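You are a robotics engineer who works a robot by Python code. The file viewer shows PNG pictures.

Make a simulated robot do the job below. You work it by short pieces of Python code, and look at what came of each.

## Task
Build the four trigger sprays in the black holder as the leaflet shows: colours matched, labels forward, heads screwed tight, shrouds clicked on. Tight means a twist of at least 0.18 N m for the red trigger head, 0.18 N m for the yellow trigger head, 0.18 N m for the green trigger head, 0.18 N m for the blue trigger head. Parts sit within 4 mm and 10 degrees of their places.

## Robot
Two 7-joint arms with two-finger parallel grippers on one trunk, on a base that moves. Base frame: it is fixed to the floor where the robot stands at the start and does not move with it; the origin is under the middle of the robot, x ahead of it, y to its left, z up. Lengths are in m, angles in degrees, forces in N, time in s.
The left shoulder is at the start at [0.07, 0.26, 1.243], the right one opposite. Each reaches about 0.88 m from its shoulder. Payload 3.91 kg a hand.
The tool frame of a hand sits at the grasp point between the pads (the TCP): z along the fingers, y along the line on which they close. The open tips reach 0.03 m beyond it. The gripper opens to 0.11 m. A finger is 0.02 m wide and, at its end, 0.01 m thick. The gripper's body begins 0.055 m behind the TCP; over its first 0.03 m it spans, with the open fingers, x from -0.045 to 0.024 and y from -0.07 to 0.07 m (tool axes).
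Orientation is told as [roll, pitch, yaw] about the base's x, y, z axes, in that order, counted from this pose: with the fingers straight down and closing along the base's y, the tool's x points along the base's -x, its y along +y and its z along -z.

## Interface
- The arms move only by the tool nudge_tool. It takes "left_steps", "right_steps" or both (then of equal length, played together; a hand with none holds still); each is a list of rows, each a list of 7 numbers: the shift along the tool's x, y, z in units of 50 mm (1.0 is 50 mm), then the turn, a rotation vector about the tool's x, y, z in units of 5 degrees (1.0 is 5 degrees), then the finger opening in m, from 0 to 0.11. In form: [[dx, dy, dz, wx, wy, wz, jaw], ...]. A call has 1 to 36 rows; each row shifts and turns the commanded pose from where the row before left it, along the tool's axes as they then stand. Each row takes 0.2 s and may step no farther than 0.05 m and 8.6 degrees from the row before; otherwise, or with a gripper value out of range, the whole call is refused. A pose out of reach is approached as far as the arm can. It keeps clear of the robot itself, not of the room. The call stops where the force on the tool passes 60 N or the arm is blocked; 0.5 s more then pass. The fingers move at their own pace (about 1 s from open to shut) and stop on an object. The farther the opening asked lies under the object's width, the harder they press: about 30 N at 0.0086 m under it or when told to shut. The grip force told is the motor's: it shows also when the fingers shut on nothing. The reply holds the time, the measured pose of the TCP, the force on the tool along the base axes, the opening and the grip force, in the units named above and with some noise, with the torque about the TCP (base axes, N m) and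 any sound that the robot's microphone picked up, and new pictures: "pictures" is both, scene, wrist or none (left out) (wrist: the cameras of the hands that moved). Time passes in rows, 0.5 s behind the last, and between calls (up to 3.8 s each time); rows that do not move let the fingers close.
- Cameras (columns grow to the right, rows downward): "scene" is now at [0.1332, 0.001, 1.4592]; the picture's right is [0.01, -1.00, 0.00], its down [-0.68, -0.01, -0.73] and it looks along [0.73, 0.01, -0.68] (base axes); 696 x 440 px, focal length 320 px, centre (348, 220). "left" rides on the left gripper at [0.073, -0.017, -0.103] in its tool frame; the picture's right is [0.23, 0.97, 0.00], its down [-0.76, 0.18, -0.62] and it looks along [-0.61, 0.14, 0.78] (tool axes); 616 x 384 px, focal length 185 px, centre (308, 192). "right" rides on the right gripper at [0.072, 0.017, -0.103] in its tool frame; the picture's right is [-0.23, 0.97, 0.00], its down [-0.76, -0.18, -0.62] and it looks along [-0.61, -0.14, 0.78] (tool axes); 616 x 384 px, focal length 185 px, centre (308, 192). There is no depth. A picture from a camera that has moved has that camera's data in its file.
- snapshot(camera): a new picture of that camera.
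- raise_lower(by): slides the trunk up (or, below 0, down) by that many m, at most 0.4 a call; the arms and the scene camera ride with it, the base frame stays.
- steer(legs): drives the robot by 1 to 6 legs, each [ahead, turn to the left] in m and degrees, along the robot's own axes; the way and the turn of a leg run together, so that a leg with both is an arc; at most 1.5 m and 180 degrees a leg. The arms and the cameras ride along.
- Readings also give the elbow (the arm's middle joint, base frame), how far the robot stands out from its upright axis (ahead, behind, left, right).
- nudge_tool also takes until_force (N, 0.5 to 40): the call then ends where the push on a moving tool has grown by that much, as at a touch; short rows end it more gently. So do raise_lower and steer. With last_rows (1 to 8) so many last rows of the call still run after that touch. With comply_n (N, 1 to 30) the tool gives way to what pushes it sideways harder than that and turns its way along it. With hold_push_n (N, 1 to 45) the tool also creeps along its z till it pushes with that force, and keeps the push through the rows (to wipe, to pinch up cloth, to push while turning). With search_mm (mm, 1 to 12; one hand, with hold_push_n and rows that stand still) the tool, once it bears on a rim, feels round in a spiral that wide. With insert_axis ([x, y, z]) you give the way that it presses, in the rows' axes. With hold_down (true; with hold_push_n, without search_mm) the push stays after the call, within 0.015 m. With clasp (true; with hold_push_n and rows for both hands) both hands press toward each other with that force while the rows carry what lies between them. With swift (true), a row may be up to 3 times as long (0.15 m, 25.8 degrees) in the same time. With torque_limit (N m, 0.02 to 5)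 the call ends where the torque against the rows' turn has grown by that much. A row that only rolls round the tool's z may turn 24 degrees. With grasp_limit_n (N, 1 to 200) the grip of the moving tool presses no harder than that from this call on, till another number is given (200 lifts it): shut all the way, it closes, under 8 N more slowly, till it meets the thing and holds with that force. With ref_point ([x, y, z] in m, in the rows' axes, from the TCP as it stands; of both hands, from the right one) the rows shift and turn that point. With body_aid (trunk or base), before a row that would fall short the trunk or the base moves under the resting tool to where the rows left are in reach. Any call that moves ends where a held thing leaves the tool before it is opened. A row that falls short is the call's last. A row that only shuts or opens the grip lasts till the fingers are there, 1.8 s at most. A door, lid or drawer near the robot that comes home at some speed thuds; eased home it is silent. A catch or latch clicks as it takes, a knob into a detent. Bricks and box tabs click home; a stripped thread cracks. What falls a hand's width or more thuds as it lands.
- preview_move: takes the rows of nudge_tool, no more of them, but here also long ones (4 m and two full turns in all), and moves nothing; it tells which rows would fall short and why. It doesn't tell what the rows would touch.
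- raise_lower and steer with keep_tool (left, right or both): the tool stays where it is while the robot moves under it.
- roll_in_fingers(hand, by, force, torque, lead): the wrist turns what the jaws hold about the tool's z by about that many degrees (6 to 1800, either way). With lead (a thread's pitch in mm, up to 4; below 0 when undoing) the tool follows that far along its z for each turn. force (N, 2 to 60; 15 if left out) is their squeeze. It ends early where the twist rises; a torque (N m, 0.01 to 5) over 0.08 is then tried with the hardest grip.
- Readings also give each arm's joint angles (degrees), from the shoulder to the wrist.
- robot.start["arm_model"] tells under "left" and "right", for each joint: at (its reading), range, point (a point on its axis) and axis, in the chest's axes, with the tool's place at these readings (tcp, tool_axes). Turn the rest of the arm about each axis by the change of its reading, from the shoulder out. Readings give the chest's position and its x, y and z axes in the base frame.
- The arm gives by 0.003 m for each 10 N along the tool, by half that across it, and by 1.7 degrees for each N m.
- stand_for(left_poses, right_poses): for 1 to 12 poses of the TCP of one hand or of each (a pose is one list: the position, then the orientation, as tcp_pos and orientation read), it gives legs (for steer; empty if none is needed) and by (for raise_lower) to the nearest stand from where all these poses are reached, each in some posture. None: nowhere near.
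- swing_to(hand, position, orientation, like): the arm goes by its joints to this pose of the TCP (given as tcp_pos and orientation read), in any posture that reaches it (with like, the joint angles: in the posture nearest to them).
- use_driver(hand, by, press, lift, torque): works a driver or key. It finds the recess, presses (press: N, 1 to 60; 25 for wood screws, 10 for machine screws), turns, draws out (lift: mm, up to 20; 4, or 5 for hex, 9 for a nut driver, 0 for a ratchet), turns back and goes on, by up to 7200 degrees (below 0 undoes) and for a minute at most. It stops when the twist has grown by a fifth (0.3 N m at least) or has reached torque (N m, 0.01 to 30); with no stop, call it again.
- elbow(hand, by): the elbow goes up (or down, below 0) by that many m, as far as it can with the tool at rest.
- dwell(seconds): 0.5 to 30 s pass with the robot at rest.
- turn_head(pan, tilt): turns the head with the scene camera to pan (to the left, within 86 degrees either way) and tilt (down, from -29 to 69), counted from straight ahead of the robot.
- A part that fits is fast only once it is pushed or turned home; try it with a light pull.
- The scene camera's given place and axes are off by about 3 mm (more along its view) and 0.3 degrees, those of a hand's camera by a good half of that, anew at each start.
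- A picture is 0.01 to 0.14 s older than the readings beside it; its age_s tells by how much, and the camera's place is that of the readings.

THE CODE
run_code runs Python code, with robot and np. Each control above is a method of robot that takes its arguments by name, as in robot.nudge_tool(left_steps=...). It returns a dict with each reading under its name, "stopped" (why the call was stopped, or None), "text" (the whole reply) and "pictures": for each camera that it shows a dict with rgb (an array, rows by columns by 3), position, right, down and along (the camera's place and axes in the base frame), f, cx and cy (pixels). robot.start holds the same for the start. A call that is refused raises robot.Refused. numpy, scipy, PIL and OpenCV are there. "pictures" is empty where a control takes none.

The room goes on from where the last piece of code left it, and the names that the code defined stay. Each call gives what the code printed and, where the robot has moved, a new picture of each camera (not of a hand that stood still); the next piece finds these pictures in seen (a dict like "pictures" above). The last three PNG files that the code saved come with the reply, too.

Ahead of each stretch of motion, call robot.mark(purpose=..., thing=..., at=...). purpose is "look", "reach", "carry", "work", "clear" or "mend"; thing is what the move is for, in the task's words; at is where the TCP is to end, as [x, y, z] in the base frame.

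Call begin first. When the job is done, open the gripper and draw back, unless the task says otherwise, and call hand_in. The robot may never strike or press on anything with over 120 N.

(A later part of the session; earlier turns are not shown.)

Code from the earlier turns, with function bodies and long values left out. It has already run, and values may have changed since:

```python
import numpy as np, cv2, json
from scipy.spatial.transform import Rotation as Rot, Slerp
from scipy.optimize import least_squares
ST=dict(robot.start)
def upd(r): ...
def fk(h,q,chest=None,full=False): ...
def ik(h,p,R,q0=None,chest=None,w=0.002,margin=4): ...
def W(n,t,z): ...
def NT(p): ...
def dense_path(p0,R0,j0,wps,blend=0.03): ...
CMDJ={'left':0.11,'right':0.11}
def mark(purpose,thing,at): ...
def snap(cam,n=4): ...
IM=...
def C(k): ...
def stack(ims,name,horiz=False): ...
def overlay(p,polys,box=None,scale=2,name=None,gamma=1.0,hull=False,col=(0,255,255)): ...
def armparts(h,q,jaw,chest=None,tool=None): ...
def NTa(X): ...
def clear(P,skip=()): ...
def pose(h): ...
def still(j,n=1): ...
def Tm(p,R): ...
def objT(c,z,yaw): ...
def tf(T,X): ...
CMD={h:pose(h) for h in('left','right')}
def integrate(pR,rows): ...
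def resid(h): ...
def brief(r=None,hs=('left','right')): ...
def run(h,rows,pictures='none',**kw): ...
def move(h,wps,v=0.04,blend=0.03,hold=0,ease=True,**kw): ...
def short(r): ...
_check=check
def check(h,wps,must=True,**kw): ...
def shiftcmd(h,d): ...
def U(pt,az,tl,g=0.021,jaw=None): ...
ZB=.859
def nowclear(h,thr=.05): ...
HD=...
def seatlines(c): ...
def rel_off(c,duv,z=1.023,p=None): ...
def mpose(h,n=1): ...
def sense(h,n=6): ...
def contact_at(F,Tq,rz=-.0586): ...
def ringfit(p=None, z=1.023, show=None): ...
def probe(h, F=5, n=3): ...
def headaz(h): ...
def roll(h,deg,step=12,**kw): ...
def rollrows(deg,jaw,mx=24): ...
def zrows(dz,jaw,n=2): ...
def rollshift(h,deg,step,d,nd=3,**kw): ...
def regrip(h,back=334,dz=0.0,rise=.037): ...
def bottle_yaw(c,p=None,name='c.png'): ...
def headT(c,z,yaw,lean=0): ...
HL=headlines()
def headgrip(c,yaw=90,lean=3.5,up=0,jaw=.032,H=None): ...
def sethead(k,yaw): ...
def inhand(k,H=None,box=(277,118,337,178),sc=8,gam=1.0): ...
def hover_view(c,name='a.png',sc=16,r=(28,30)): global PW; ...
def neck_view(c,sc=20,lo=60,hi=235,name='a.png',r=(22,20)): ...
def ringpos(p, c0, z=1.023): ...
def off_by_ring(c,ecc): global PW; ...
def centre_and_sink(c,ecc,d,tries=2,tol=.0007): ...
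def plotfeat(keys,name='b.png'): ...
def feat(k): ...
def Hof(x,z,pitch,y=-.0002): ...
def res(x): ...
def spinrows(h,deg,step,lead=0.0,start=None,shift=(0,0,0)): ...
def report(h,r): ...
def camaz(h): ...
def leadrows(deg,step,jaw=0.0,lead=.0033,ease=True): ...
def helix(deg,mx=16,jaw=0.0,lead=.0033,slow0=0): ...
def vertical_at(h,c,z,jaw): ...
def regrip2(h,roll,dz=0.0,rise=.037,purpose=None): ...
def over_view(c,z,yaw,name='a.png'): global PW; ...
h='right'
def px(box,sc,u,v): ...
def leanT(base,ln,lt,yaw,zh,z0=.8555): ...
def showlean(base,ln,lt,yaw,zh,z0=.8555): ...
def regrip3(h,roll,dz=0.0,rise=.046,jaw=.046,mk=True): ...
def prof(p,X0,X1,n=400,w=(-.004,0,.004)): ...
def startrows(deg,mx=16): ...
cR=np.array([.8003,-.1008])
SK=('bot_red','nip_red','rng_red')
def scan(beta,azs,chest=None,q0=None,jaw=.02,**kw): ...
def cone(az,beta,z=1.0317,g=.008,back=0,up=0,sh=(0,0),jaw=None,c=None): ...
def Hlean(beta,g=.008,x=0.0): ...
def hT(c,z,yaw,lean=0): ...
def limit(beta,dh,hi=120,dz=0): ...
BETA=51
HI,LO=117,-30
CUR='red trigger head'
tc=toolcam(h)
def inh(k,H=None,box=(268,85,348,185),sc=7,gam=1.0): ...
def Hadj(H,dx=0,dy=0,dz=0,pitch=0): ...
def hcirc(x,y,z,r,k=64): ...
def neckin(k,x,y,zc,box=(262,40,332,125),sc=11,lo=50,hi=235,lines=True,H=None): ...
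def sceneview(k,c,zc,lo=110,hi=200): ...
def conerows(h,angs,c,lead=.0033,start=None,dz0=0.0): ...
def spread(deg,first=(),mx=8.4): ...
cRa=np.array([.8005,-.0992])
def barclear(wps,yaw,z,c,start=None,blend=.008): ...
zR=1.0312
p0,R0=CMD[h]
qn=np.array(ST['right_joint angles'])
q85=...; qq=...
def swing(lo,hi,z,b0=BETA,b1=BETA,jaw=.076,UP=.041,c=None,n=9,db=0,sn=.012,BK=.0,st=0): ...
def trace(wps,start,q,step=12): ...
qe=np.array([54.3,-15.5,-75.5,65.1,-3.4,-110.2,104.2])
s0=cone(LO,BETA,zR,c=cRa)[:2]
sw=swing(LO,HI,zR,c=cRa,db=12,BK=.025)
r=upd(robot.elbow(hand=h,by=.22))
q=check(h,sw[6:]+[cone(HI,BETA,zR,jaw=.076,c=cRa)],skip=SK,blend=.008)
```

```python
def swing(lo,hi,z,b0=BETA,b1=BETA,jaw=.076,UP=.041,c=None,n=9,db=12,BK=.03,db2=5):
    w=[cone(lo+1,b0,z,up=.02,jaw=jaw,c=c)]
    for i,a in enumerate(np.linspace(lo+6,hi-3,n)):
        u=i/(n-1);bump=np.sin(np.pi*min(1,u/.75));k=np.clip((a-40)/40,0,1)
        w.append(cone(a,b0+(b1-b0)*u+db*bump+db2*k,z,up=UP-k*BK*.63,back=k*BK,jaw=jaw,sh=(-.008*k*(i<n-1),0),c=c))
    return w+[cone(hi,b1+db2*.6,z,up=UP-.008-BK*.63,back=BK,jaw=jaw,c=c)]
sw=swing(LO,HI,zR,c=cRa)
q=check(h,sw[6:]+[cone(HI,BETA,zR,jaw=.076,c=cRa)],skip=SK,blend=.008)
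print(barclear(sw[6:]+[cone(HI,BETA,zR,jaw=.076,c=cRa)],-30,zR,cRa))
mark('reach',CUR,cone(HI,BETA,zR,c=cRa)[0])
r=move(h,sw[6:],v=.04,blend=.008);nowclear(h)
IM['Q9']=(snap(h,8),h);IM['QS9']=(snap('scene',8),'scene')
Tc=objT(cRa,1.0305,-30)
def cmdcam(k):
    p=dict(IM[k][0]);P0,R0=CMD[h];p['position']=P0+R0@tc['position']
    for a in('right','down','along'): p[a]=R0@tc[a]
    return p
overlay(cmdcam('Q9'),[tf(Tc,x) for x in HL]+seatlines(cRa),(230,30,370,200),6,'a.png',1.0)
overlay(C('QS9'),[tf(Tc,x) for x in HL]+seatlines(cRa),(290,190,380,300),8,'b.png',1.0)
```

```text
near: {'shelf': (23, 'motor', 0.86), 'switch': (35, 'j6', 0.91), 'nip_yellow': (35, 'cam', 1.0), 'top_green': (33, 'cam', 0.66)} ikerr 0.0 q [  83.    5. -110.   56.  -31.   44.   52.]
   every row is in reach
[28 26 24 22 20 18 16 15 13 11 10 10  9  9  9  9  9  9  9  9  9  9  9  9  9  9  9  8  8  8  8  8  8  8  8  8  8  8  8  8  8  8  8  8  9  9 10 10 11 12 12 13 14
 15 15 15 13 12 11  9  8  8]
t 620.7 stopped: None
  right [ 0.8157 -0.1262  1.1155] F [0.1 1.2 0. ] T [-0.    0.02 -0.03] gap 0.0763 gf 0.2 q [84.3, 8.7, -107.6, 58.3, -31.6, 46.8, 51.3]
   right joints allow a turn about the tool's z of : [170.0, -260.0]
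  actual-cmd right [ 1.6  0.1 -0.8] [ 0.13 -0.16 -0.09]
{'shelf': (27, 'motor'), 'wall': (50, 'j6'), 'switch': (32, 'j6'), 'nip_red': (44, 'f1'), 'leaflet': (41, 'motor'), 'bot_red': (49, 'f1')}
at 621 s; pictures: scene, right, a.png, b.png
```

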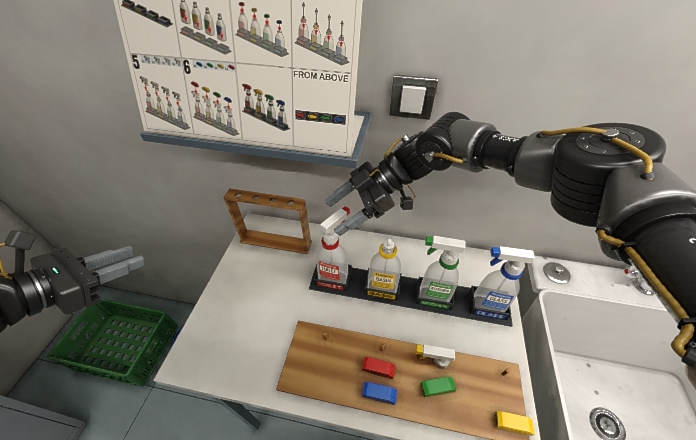

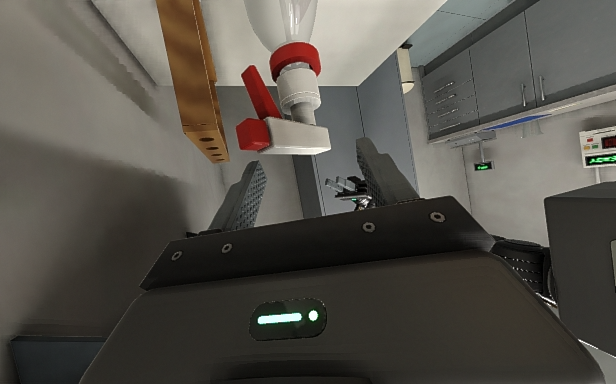

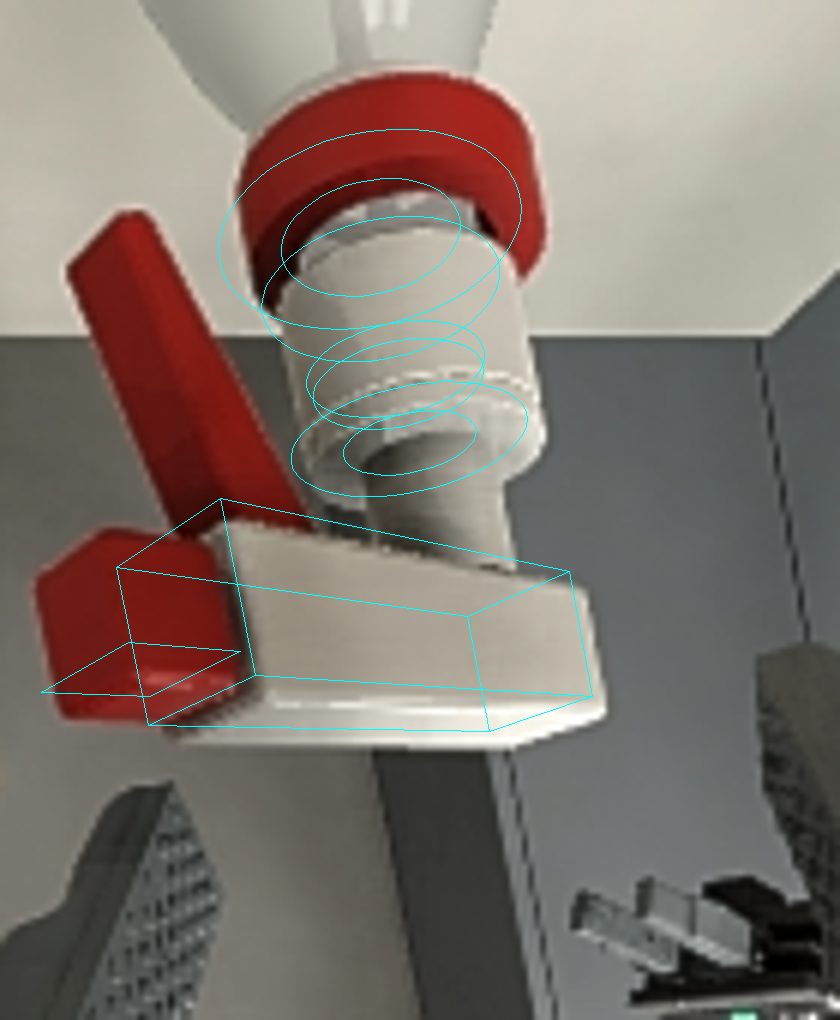

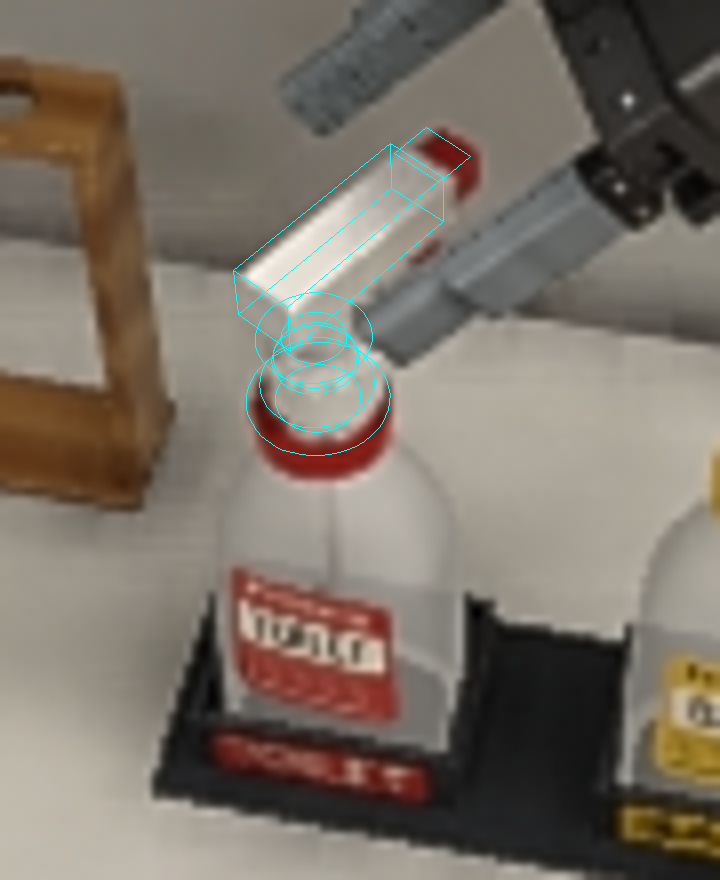

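```python
cRa=np.array([.8002,-.0995])
r=move(h,[cone(HI,BETA,zR+.0005,jaw=.076,c=cRa)],v=.018);assert np.linalg.norm(r[h+'_contact_force'])<3
mark('work',CUR,CMD[h][0])
r=run(h,still(0.0,1),grasp_limit_n=14)
if r[h+'_finger_gap']>.0215: r=run(h,still(0.0,1))
IM['Q10']=(snap(h,8),h);IM['QS10']=(snap('scene',8),'scene')
Tc=objT(cRa,1.0302,HI-180)
overlay(cmdcam('Q10'),[tf(Tc,x) for x in HL]+seatlines(cRa),(230,30,370,220),5,'a.png',1.0)
overlay(C('QS10'),[tf(Tc,x) for x in HL]+seatlines(cRa),(290,190,380,300),8,'b.png',1.0)
```

```text
t 621.8 stopped: None
  right [ 0.8035 -0.1034  1.0832] F [ 0.2  0.3 -0.1] T [-0.02 -0.04  0.01] gap 0.0763 gf 0.1 q [82.2, 4.4, -109.1, 55.2, -31.7, 44.2, 51.0]
   right joints allow a turn about the tool's z of : [170.0, -260.0]
  actual-cmd right [ 0.7 -0.7 -2. ] [ 0.29  0.21 -0.02]
t 625.2 stopped: None
  right [ 0.8035 -0.1034  1.0837] F [ 0.5 -0.3  0.7] T [-0.01  0.03  0.  ] gap 0.0197 gf 11.7 q [82.4, 4.3, -109.2, 55.2, -32.1, 44.0, 51.0]
   right_mean force : [0.04, 0.02, 0.09]
   right joints allow a turn about the tool's z of : [170.0, -260.0]
  actual-cmd right [-0.3  0.4 -0.6] [-0.03 -0.08  0.06]
at 625 s; pictures: scene, right, a.png, b.png
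```

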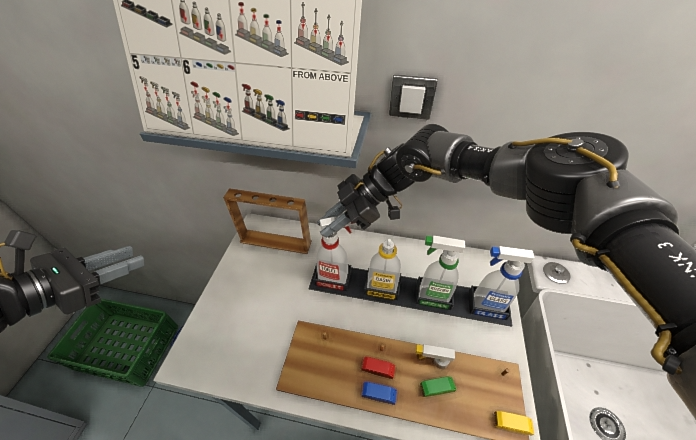

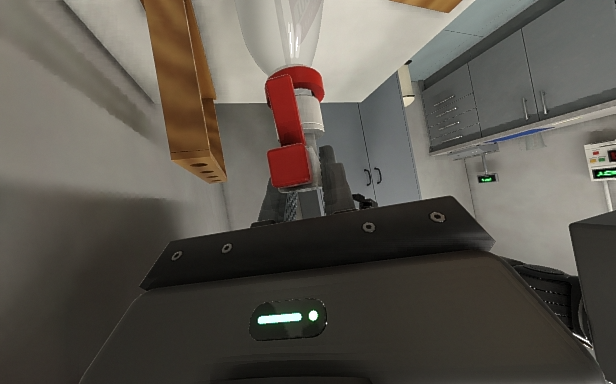

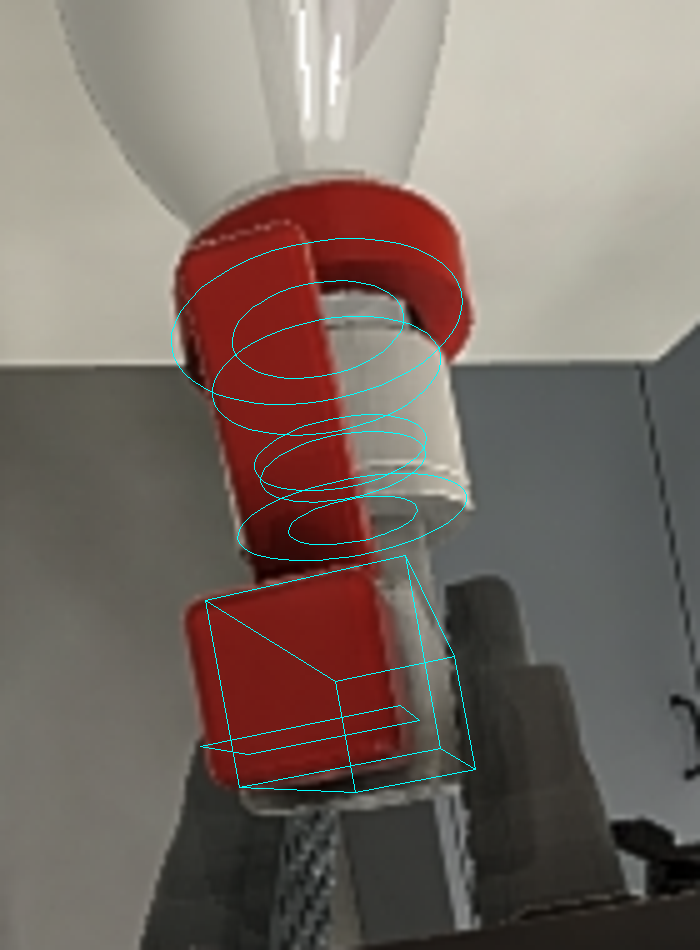

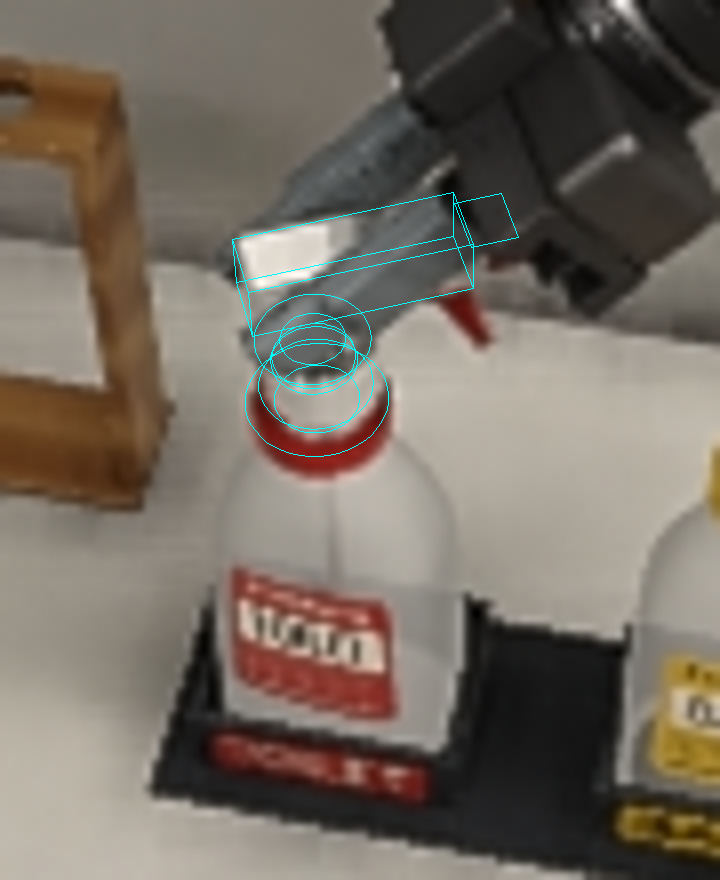

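```python
cRs=np.array([.8003,-.1002]);PROG=167
def stroke():
    global PROG,zR
    rows=conerows(h,spread(HI-LO,(4,)),cRs)
    t=robot.preview_move(right_steps=rows)['text'];assert t.startswith('every'),t
    mark('work',CUR,integrate(CMD[h],rows)[0])
    r=run(h,rows,grasp_limit_n=200,until_force=12);assert not r['stopped'] and not short(r)
    PROG+=HI-LO;zR=1.0324-.0033*PROG/360;print('progress',PROG,'nozzle',104-PROG,'Tz',r[h+'_torque'][2])
def back(hi=None,b1=BETA,jaw=.076):
    hi=hi or HI;sw=swing(LO,hi,zR,c=cRa,b1=b1,jaw=jaw);CMDJ[h]=.06
    check(h,sw+[cone(hi,b1,zR,jaw=jaw,c=cRa)],skip=SK,blend=.008)
    bc=barclear(sw+[cone(hi,b1,zR,jaw=jaw,c=cRa)],104-PROG,zR-.0007,cRa);print('bar clearance',bc.min(),bc[:6])
    mark('reach',CUR,cone(hi,b1,zR,c=cRa)[0])
    r=run(h,still(.06,1))
    r=move(h,sw[:6],v=.045,blend=.008,ease=False) if False else move(h,sw,v=.044,blend=.008)
    nowclear(h);assert not r['stopped'] and not short(r)
    IM['Q9']=(snap(h,8),h);IM['QS9']=(snap('scene',8),'scene')
    Tc=objT(cRa,zR-.0007,104-PROG)
    stack([overlay(cmdcam('Q9'),[tf(Tc,x) for x in HL]+seatlines(cRa),(230,30,370,200),5,None,1.0),overlay(C('QS9'),[tf(Tc,x) for x in HL]+seatlines(cRa),(290,190,380,296),8,None,1.0)],'a.png',True)
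stroke()
sw=swing(LO,HI,zR,c=cRa)
Q=trace(sw,CMD[h],np.array(ST['right_joint angles']),20);print(np.round(Q[::4]).astype(int),np.round(Q[-1]))
print(barclear(sw,104-PROG,zR-.0007,cRa))
```

```text
t 630.3 stopped: None
  right [ 0.7958 -0.0965  1.0835] F [ 0.7 -0.7 -0.4] T [-0.19 -0.06  0.01] gap 0.0192 gf 30.1 q [54.7, -15.6, -77.1, 65.2, -0.4, -110.5, 102.5]
   right joints allow a turn about the tool's z of : [110.0, -90.0]
  actual-cmd right [ 0.8 -0.4 -0.9] [ 0.13 -0.08  0.12]
progress 314 nozzle -210 Tz 0.01
[[  55  -16  -77   65    0 -111  102]
 [  56  -11  -76   78   -4 -111   97]
 [  57   -5  -81   87   -7 -104   96]
 [  60    1  -86   94  -10  -94   96]
 [  63    7  -90  100  -11  -82   96]
 [  68   13  -94  103  -11  -66   94]
 [  70   18  -96  104  -12  -50   90]
 [  73   22  -96  103  -15  -32   86]
 [  77   23  -98   98  -20  -14   82]
 [  79   22  -99   90  -23    5   75]
 [  82   18 -102   78  -25   25   66]
 [  85   10 -110   61  -26   46   56]] [  86.    9. -111.   59.  -27.   48.   55.]
[-8  5 20 28 27 27 28 28 28 28 27 27 26 26 26 25 25 25 25 24 24 24 24 24 23 23 23 23 23 23 23 23 23 23 23 23 23 24 24 24 24 24 24 24 24 23 23 22 21 21 20 20 19
 18 18 18 17 17 16 14 13 12 12 11 11 11 11 10 10 10 10 10 10 10 10 10 10 11 12 13 15 16 17 17 17 17 17 17 17 16 16 16 16 16 16 15 15 15 16 16 16 17 17 18 18 19
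 19 20 21 21 20 20]
at 630 s; pictures: scene, right
```

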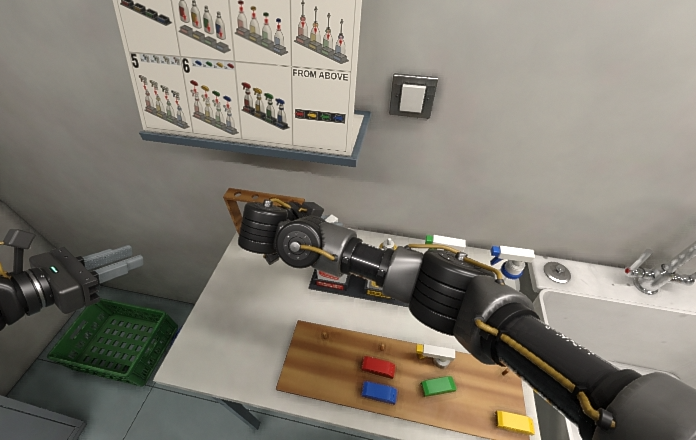

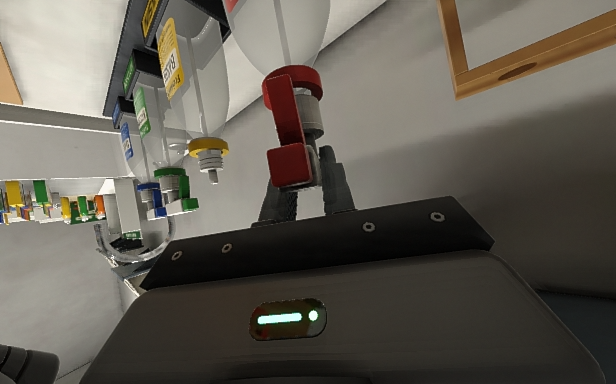

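```python
back()
```

```text
near: {'shelf': (25, 'motor', 0.94), 'nip_yellow': (34, 'cam', 1.0), 'top_green': (32, 'cam', 0.8)} ikerr 0.0 q [  84.    5. -113.   57.  -27.   45.   55.]
   every row is in reach
bar clearance 10 [13 20 26 28 27 27]
t 631.1 stopped: None
  right [ 0.7962 -0.0969  1.0828] F [-0.7 -0.1  0.4] T [-0.01 -0.02  0.02] gap 0.0592 gf 0.1 q [54.7, -15.7, -77.0, 65.0, -0.4, -110.4, 102.4]
   right_mean force : [0.19, -0.35, 0.36]
   right joints allow a turn about the tool's z of : [110.0, -90.0]
  actual-cmd right [ 0.3  0.1 -1.2] [0.06 0.03 0.06]
t 636.0 stopped: None
  right [ 0.8161 -0.1273  1.113 ] F [-0.4  0.7 -0.1] T [-0.02  0.05 -0.01] gap 0.0762 gf 0.2 q [86.2, 8.5, -114.2, 59.4, -21.9, 48.6, 58.4]
   right joints allow a turn about the tool's z of : [170.0, -260.0]
  actual-cmd right [ 2.7 -0.8 -0. ] [ 0.23  0.04 -0.01]
{'shelf': (28, 'motor'), 'switch': (35, 'j6'), 'nip_red': (43, 'f1'), 'leaflet': (42, 'motor'), 'bot_red': (49, 'f1')}
at 636 s; pictures: scene, right, a.png
```

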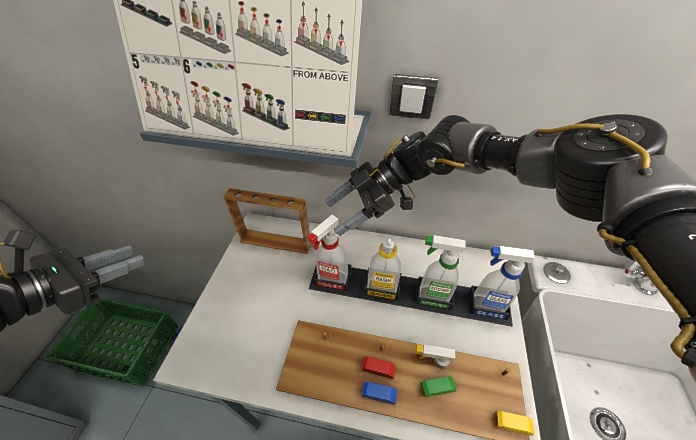

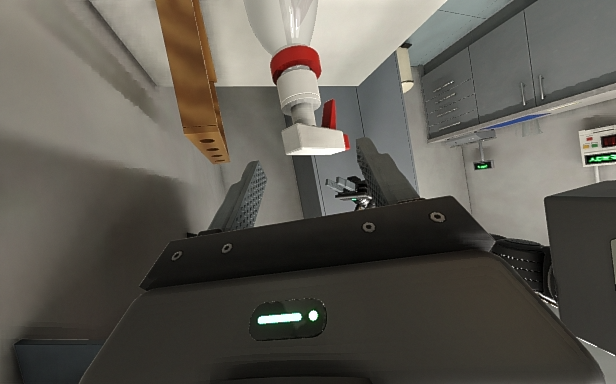

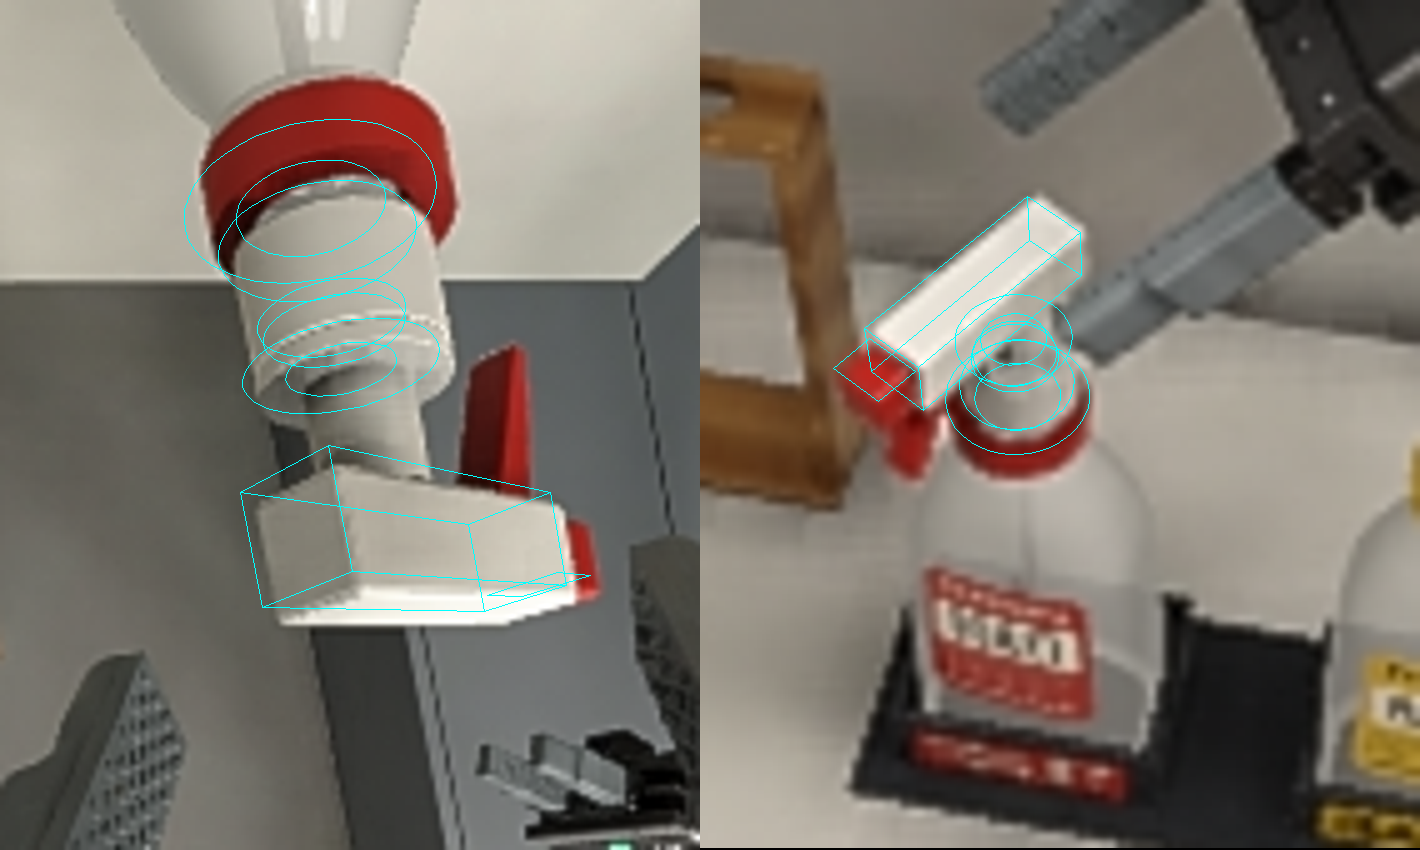

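```python
def take(hi=None,b1=BETA,jaw=.076):
    global PROG
    hi=hi or HI
    r=move(h,[cone(hi,b1,zR+.0007,jaw=jaw,c=cRa)],v=.018);assert np.linalg.norm(r[h+'_contact_force'])<3
    mark('work',CUR,CMD[h][0])
    r=run(h,still(0.0,1),grasp_limit_n=14)
    assert .018<r[h+'_finger_gap']<.0215,r[h+'_finger_gap']
    PROG+=LO+180-hi;print('progress',PROG)
take();stroke();back()
```

```text
t 636.9 stopped: None
  right [ 0.8048 -0.1049  1.0829] F [-0.1  0.6 -0.8] T [-0.02 -0.01  0.02] gap 0.0762 gf 0.0 q [84.2, 4.0, -115.8, 56.5, -22.8, 45.7, 58.0]
   right joints allow a turn about the tool's z of : [170.0, -260.0]
  actual-cmd right [ 2.2  0.7 -2.1] [-0.1   0.09  0.04]
t 640.5 stopped: None
  right [ 0.8045 -0.1049  1.0831] F [ 0.4 -0.1  1.3] T [-0.03  0.02  0.01] gap 0.0196 gf 14.6 q [84.2, 4.0, -115.7, 56.5, -22.9, 45.7, 57.8]
   right_mean force : [0.07, -0.11, 0.2]
   right joints allow a turn about the tool's z of : [170.0, -260.0]
  actual-cmd right [ 1.6  2.2 -1.3] [0.14 0.01 0.09]
progress 347
t 645.6 stopped: None
  right [ 0.798  -0.0977  1.0821] F [-0.5 -1.6  0.6] T [-0.27  0.02  0.01] gap 0.0191 gf 29.4 q [54.5, -15.8, -76.4, 64.4, -1.9, -110.1, 103.3]
   right joints allow a turn about the tool's z of : [110.0, -80.0]
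  actual-cmd right [ 1.8  0.9 -1. ] [-0.26  0.19  0.08]
progress 494 nozzle -390 Tz 0.01
 near: {'shelf': (26, 'motor', 0.94), 'nip_yellow': (33, 'cam', 1.0), 'top_green': (31, 'cam', 0.8)} ikerr 0.0 q [  84.    5. -115.   58.  -24.   45.   57.]
   every row is in reach
bar clearance 7 [14 22 26 28 27 27]
t 646.4 stopped: None
  right [ 0.798  -0.0977  1.0822] F [-0.5  0.1  1.2] T [-0.    0.02 -0.03] gap 0.0598 gf 0.0 q [54.5, -15.9, -76.2, 64.4, -1.8, -110.1, 103.3]
   right_mean force : [-0.19, -0.57, -0.08]
   right joints allow a turn about the tool's z of : [110.0, -80.0]
  actual-cmd right [1.7 1.2 0.9] [ 0.05  0.32 -0.11]
t 651.5 stopped: None
  right [ 0.8156 -0.1261  1.1118] F [-0.2  0.6 -0.9] T [-0.02 -0.03 -0.01] gap 0.0758 gf 0.0 q [86.6, 7.9, -116.3, 59.1, -19.2, 49.3, 60.2]
   right joints allow a turn about the tool's z of : [170.0, -260.0]
  actual-cmd right [ 2.3  1.  -0.8] [ 0.16 -0.11  0.23]
{'shelf': (30, 'motor'), 'switch': (35, 'j6'), 'nip_red': (41, 'f1'), 'leaflet': (44, 'motor'), 'bot_red': (46, 'f1')}
at 651 s; pictures: scene, a.png
```

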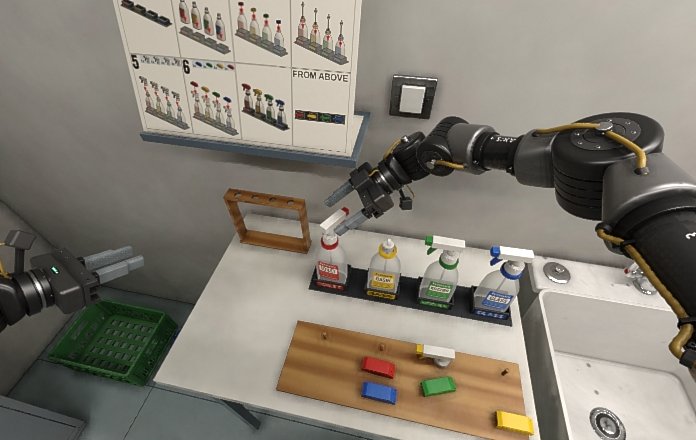

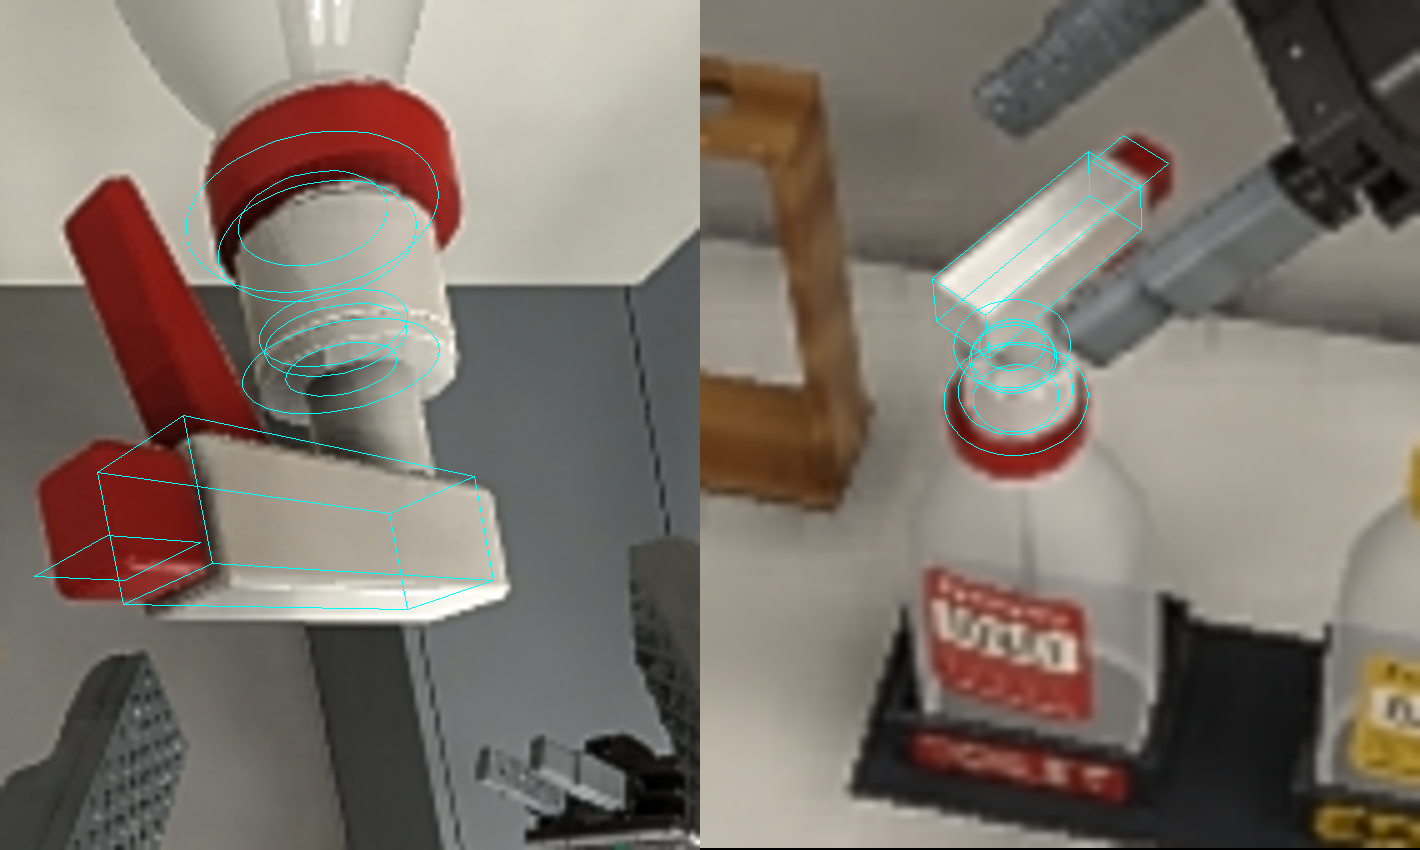

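```python
shiftcmd(h,(1.7,.9,-.7))
take();stroke();back(b1=49)
```

```text
t 652.5 stopped: None
  right [ 0.804  -0.1045  1.0847] F [-0.3 -0.3 -0.1] T [ 0.01 -0.   -0.02] gap 0.0758 gf 0.1 q [84.8, 4.2, -117.7, 57.4, -20.1, 45.7, 59.8]
   right joints allow a turn about the tool's z of : [170.0, -260.0]
  actual-cmd right [ 0.4 -0.6  0.7] [-0.07 -0.06  0.24]
t 655.9 stopped: None
  right [ 0.8042 -0.1049  1.0848] F [-0.5 -0.6  0.4] T [-0.03 -0.05  0.01] gap 0.0199 gf 11.2 q [84.6, 4.2, -117.4, 57.3, -20.4, 45.8, 59.6]
   right_mean force : [-0.1, 0.0, 0.27]
   right joints allow a turn about the tool's z of : [170.0, -260.0]
  actual-cmd right [ 0.1 -0.2  0.9] [0.08 0.02 0.02]
progress 527
t 660.3 stopped: None
  right [ 0.7969 -0.0978  1.0821] F [0.6 0.  0.8] T [-0.16  0.01 -0.01] gap 0.0192 gf 30.6 q [52.6, -19.2, -61.3, 59.0, -42.8, -111.0, 133.6]
   right joints allow a turn about the tool's z of : [110.0, 0.0]
  actual-cmd right [-0.6 -1.1  1.5] [0.08 0.16 0.22]
progress 674 nozzle -570 Tz -0.01
 near: {'shelf': (24, 'motor', 0.94), 'nip_yellow': (34, 'cam', 1.0), 'top_green': (34, 'cam', 0.8)} ikerr 0.0 q [  89.    2. -133.   59.    1.   46.   76.]
   every row is in reach
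bar clearance 10 [13 20 26 28 27 27]
t 661.0 stopped: None
  right [ 0.7967 -0.0979  1.0817] F [ 0.5  0.9 -0.3] T [-0.01 -0.03 -0.01] gap 0.0599 gf 0.1 q [52.7, -19.4, -61.4, 58.7, -42.7, -110.9, 133.5]
   right_mean force : [0.09, -0.11, 0.22]
   right joints allow a turn about the tool's z of : [110.0, 0.0]
  actual-cmd right [ 1. -0.  1.] [-0.07  0.1   0.23]
t 665.8 stopped: None
  right [ 0.8165 -0.1255  1.113 ] F [ 0.6  0.  -0.4] T [-0.02 -0.   -0.01] gap 0.0757 gf 0.0 q [90.9, 6.3, -128.4, 61.5, -3.1, 48.8, 72.6]
   right joints allow a turn about the tool's z of : [170.0, -260.0]
  actual-cmd right [1.1 1.  1. ] [ 0.17 -0.25  0.22]
{'shelf': (27, 'motor'), 'switch': (47, 'j6'), 'nip_red': (42, 'f1'), 'leaflet': (40, 'motor'), 'bot_red': (47, 'f1')}
at 666 s; pictures: scene, a.png
```

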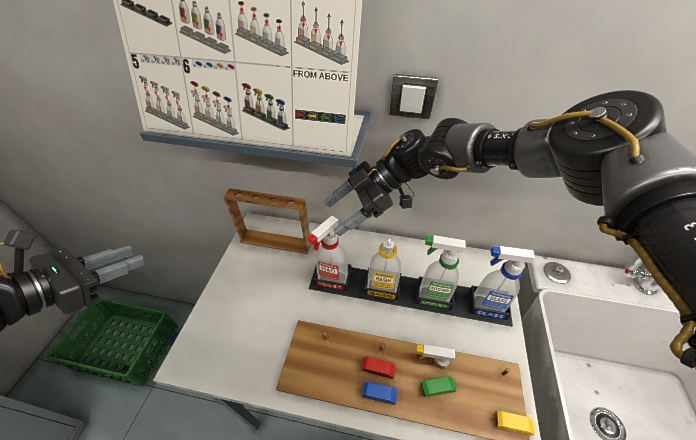

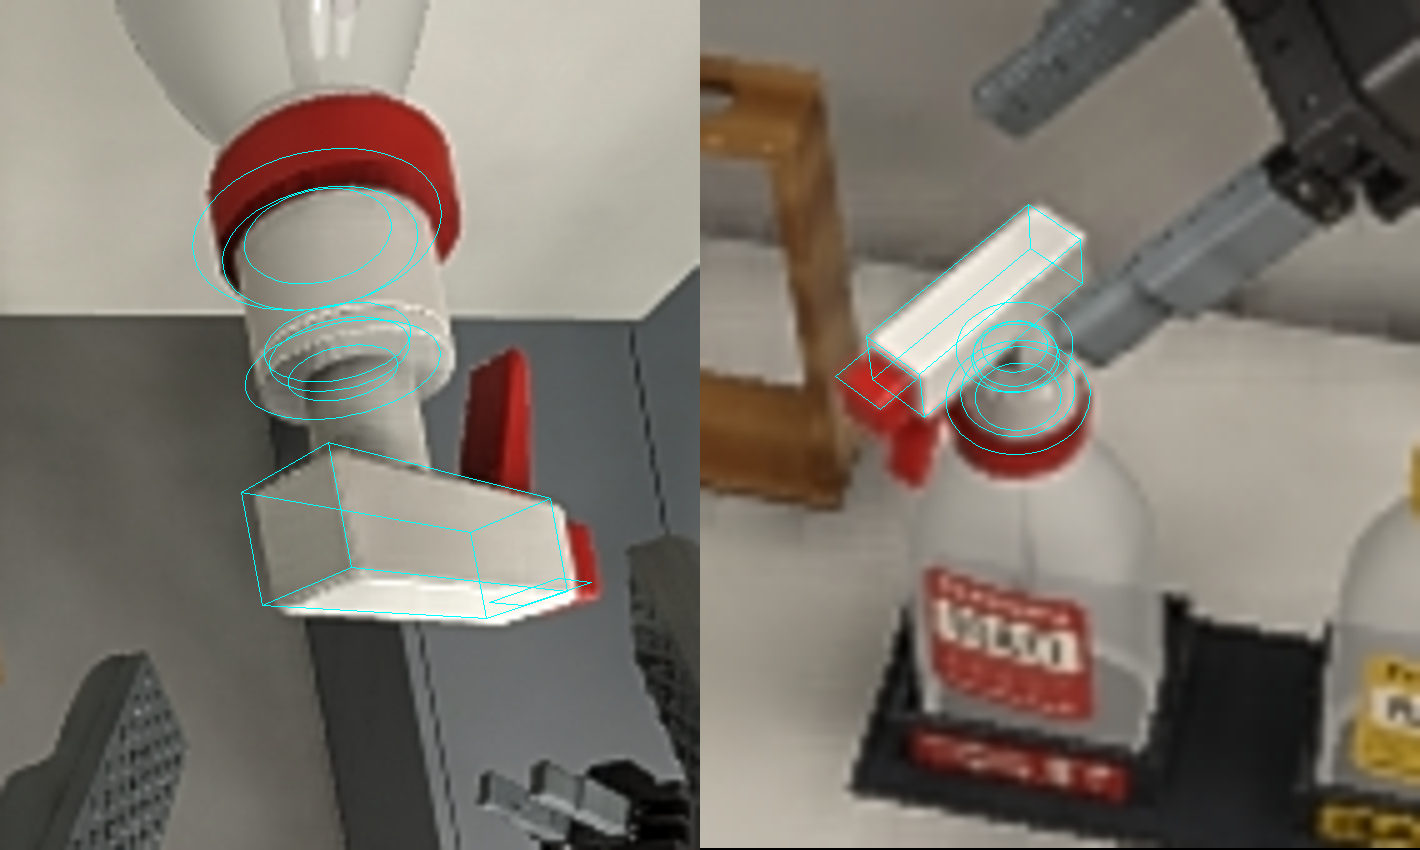

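```python
take(b1=49)
rows=conerows(h,[3,4,4]+[1.6]*15,cRs)
check(h,[(*integrate(CMD[h],rows[:k]),0.02) for k in (5,10,18)],skip=SK,blend=0)
r=run(h,rows,grasp_limit_n=200,torque_limit=.27)
def handaz(): z=NT(pose(h)[1][:,2]);return np.degrees(np.arctan2(z[1],z[0]))
print('nozzle',handaz(),'progress',707+117-handaz(),'Tz',r[h+'_torque'][2])
```

```text
t 666.8 stopped: None
  right [ 0.803  -0.1051  1.0802] F [-0.1 -0.6 -0.4] T [ 0.02  0.02 -0.03] gap 0.0757 gf 0.1 q [88.7, 2.3, -129.6, 59.5, -4.9, 45.6, 72.1]
   right joints allow a turn about the tool's z of : [170.0, -260.0]
  actual-cmd right [ 0.5 -0.8  1. ] [-0.13  0.07  0.14]
t 670.5 stopped: None
  right [ 0.8031 -0.1053  1.0802] F [0.1 0.2 0.3] T [0.05 0.04 0.  ] gap 0.0197 gf 14.7 q [88.6, 2.5, -129.4, 59.5, -4.9, 45.6, 71.7]
   right_mean force : [0.03, -0.1, 0.14]
   right joints allow a turn about the tool's z of : [170.0, -260.0]
  actual-cmd right [1.2 0.7 1.3] [ 0.27 -0.27  0.21]
progress 707
 near: {'shelf': (33, 'j6', 0.0), 'nip_yellow': (17, 'cam', 0.73)} ikerr 0.0 q [  89.   11. -122.   86.   -9.    0.   92.]
   every row is in reach
t 676.4 stopped: stopped in row 16 (right hand): the torque grew by the amount asked; the commanded pose is now the measured one
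  right [ 0.802  -0.1047  1.0819] F [ 0.3  1.2 -0.1] T [-0.02  0.03 -0.03] gap 0.0194 gf 29.9 q [88.4, 11.0, -121.2, 81.0, -9.8, 9.3, 86.3]
   right joints allow a turn about the tool's z of : [140.0, -270.0]
   stopped in row 16 (right hand) : the torque grew by the amount asked; the commanded pose is now the measured one
  (on the line) actual-cmd right [ 3.2 -2.1  2.5] [-0.18  0.19  0.02]
nozzle 88.98150109494637 progress 735.0184989050537 Tz -0.03
at 676 s; pictures: scene, right
```

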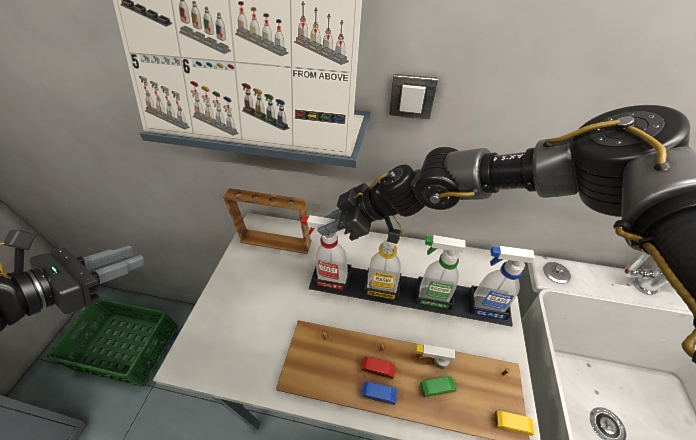

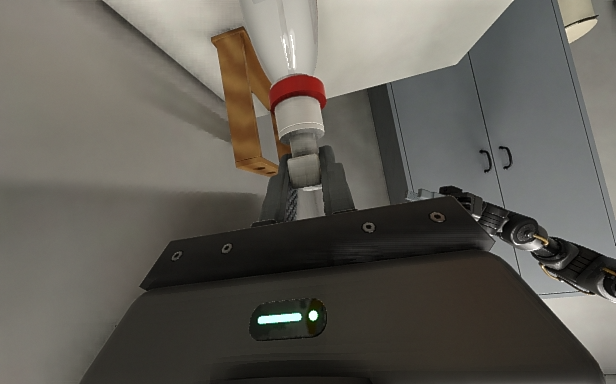

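```python
CMD[h]=(np.mean([pose(h)[0] for _ in range(3)]+[np.array(r['right_tcp_pos'])],0),pose(h)[1])
Tc=Tm(*CMD[h])@Hlean(49);cc=NT(Tc[:3,3])[:2];print(cc)
r=run(h,conerows(h,[1.0]*3,cc),torque_limit=.33);print('nozzle',handaz(),'Tz',r[h+'_torque'][2])
r=run(h,conerows(h,[-2.2]*2,cc,lead=0));print('nozzle',handaz(),'Tz',r[h+'_torque'][2])
IM['QS11']=(snap('scene',8),'scene')
Tc=objT(cR,1.025,90)
overlay(C('QS11'),[tf(Tc,x) for x in HL]+seatlines(cR),(290,190,420,310),8,'b.png',1.0)
```

```text
[ 0.8032 -0.101 ]
t 677.6 stopped: None
  right [ 0.8008 -0.105   1.0817] F [-0.6 -0.6 -1.4] T [-0.01 -0.05  0.18] gap 0.0194 gf 30.0 q [88.2, 11.5, -120.6, 82.7, -10.1, 6.2, 87.5]
   right joints allow a turn about the tool's z of : [140.0, -270.0]
  actual-cmd right [-1.6  1.2 -1. ] [ 0.03 -0.01  0.89]
nozzle 86.8649261170453 Tz 0.18
t 678.5 stopped: None
  right [ 0.8019 -0.1051  1.0823] F [-0.1 -0.5  0. ] T [-0.02  0.01  0.03] gap 0.0194 gf 29.8 q [88.4, 10.9, -121.0, 80.4, -10.1, 11.0, 85.2]
   right joints allow a turn about the tool's z of : [140.0, -270.0]
  actual-cmd right [-1.4  0.4  0.3] [-0.02 -0.03  0.13]
nozzle 90.4782712668801 Tz 0.03
at 679 s; pictures: scene, b.png
```

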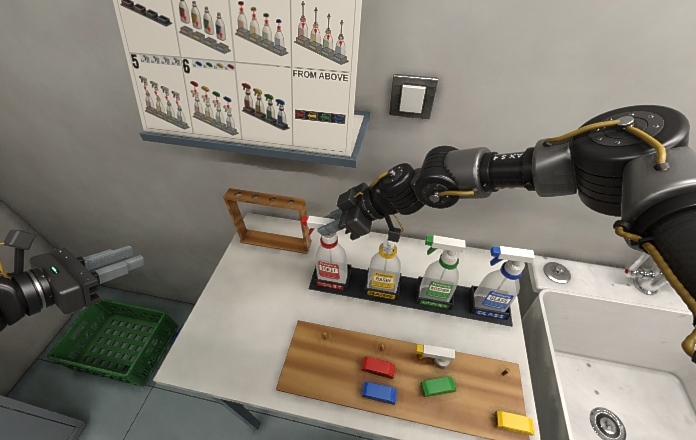

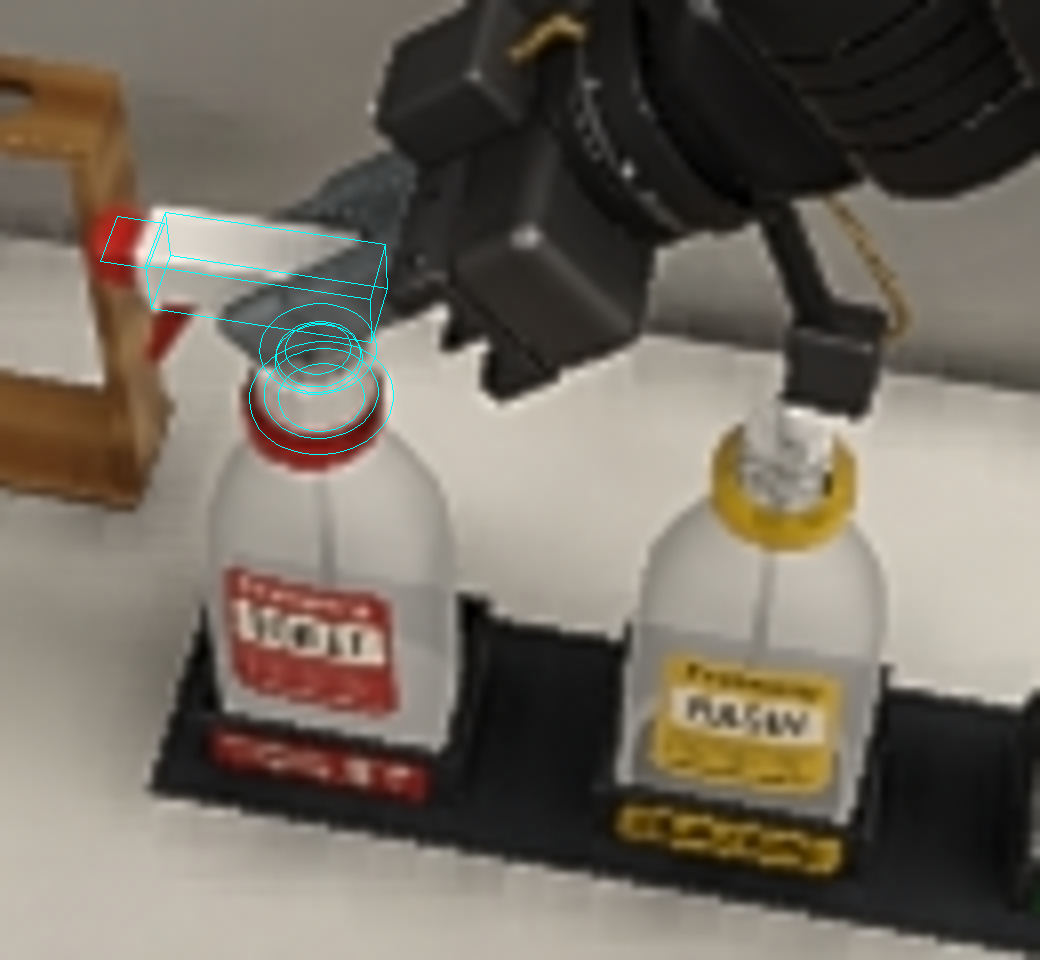

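```python
p0,R0=CMD[h]
r=run(h,[[*map(float,R0.T@np.array([0,0,-.0015])/.05),0,0,0,0.0]]) if False else None
sethead('red',90)
gY=headgrip(HD['yellow'],90,3.3,jaw=.032)
hovY=(gY[0]-gY[1][:,2]*.035,gY[1],.034)
w=[(p0-R0[:,2]*.035+[0,0,.018],R0,.04),(W(.73,-.19,1.13),U((0,0,0),90,36)[1],.04),(W(.645,-.34,1.04),U((0,0,0),90,6)[1],.036),hovY]
CMDJ[h]=.04
q=check(h,w,skip=('head_yellow','col_yellow'),blend=.02)
mark('clear','red trigger head',w[0][0])
r=run(h,still(.04,1))
CUR='yellow trigger head'
mark('reach',CUR,gY[0])
r=move(h,w,v=.035,blend=.02)
IM['Y1']=(snap(h,8),h);IM['YS1']=(snap('scene',8),'scene')
Th=headT(HD['yellow'],ZB+.001,90,3.3)
overlay(C('Y1'),[tf(Th,x) for x in HL],(258,95,358,215),8,'a.png',1.0)
overlay(C('YS1'),[tf(objT(cR,1.025,90),x) for x in HL]+seatlines(cR),(290,190,420,310),8,'b.png',1.0)
```

```text
near: {'shelf': (28, 'body', 0.11), 'rng_red': (33, 'f1', 0.0), 'nip_yellow': (20, 'cam', 0.0), 'top_red': (6, 'f1', 0.0), 'bot_red': (15, 'f2', 0.0)} ikerr 0.0 q [  93.   11. -144.  116.  -42.  -17.  105.]
   every row is in reach
t 680.0 stopped: None
  right [ 0.8022 -0.1046  1.0814] F [-0.6 -0.5  0.2] T [0.01 0.03 0.03] gap 0.0402 gf 0.2 q [88.2, 10.8, -121.0, 80.1, -10.0, 11.1, 85.0]
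   right_mean force : [0.1, -0.13, -0.27]
   right joints allow a turn about the tool's z of : [140.0, -270.0]
  actual-cmd right [-1.9  1.2 -1. ] [-0.1   0.05  0.1 ]
t 683.6 stopped: None
  right [ 0.6343 -0.3822  0.9501] F [ 1.1  0.6 -0.5] T [ 0.   -0.02 -0.02] gap 0.0344 gf 0.0 q [83.5, 20.0, -125.9, 114.9, -60.0, -20.5, 99.5]
   right joints allow a turn about the tool's z of : [70.0, -270.0]
  actual-cmd right [ 1.1  1.  -0.8] [ 0.11 -0.09  0.3 ]
at 684 s; pictures: scene, right, a.png, b.png
```

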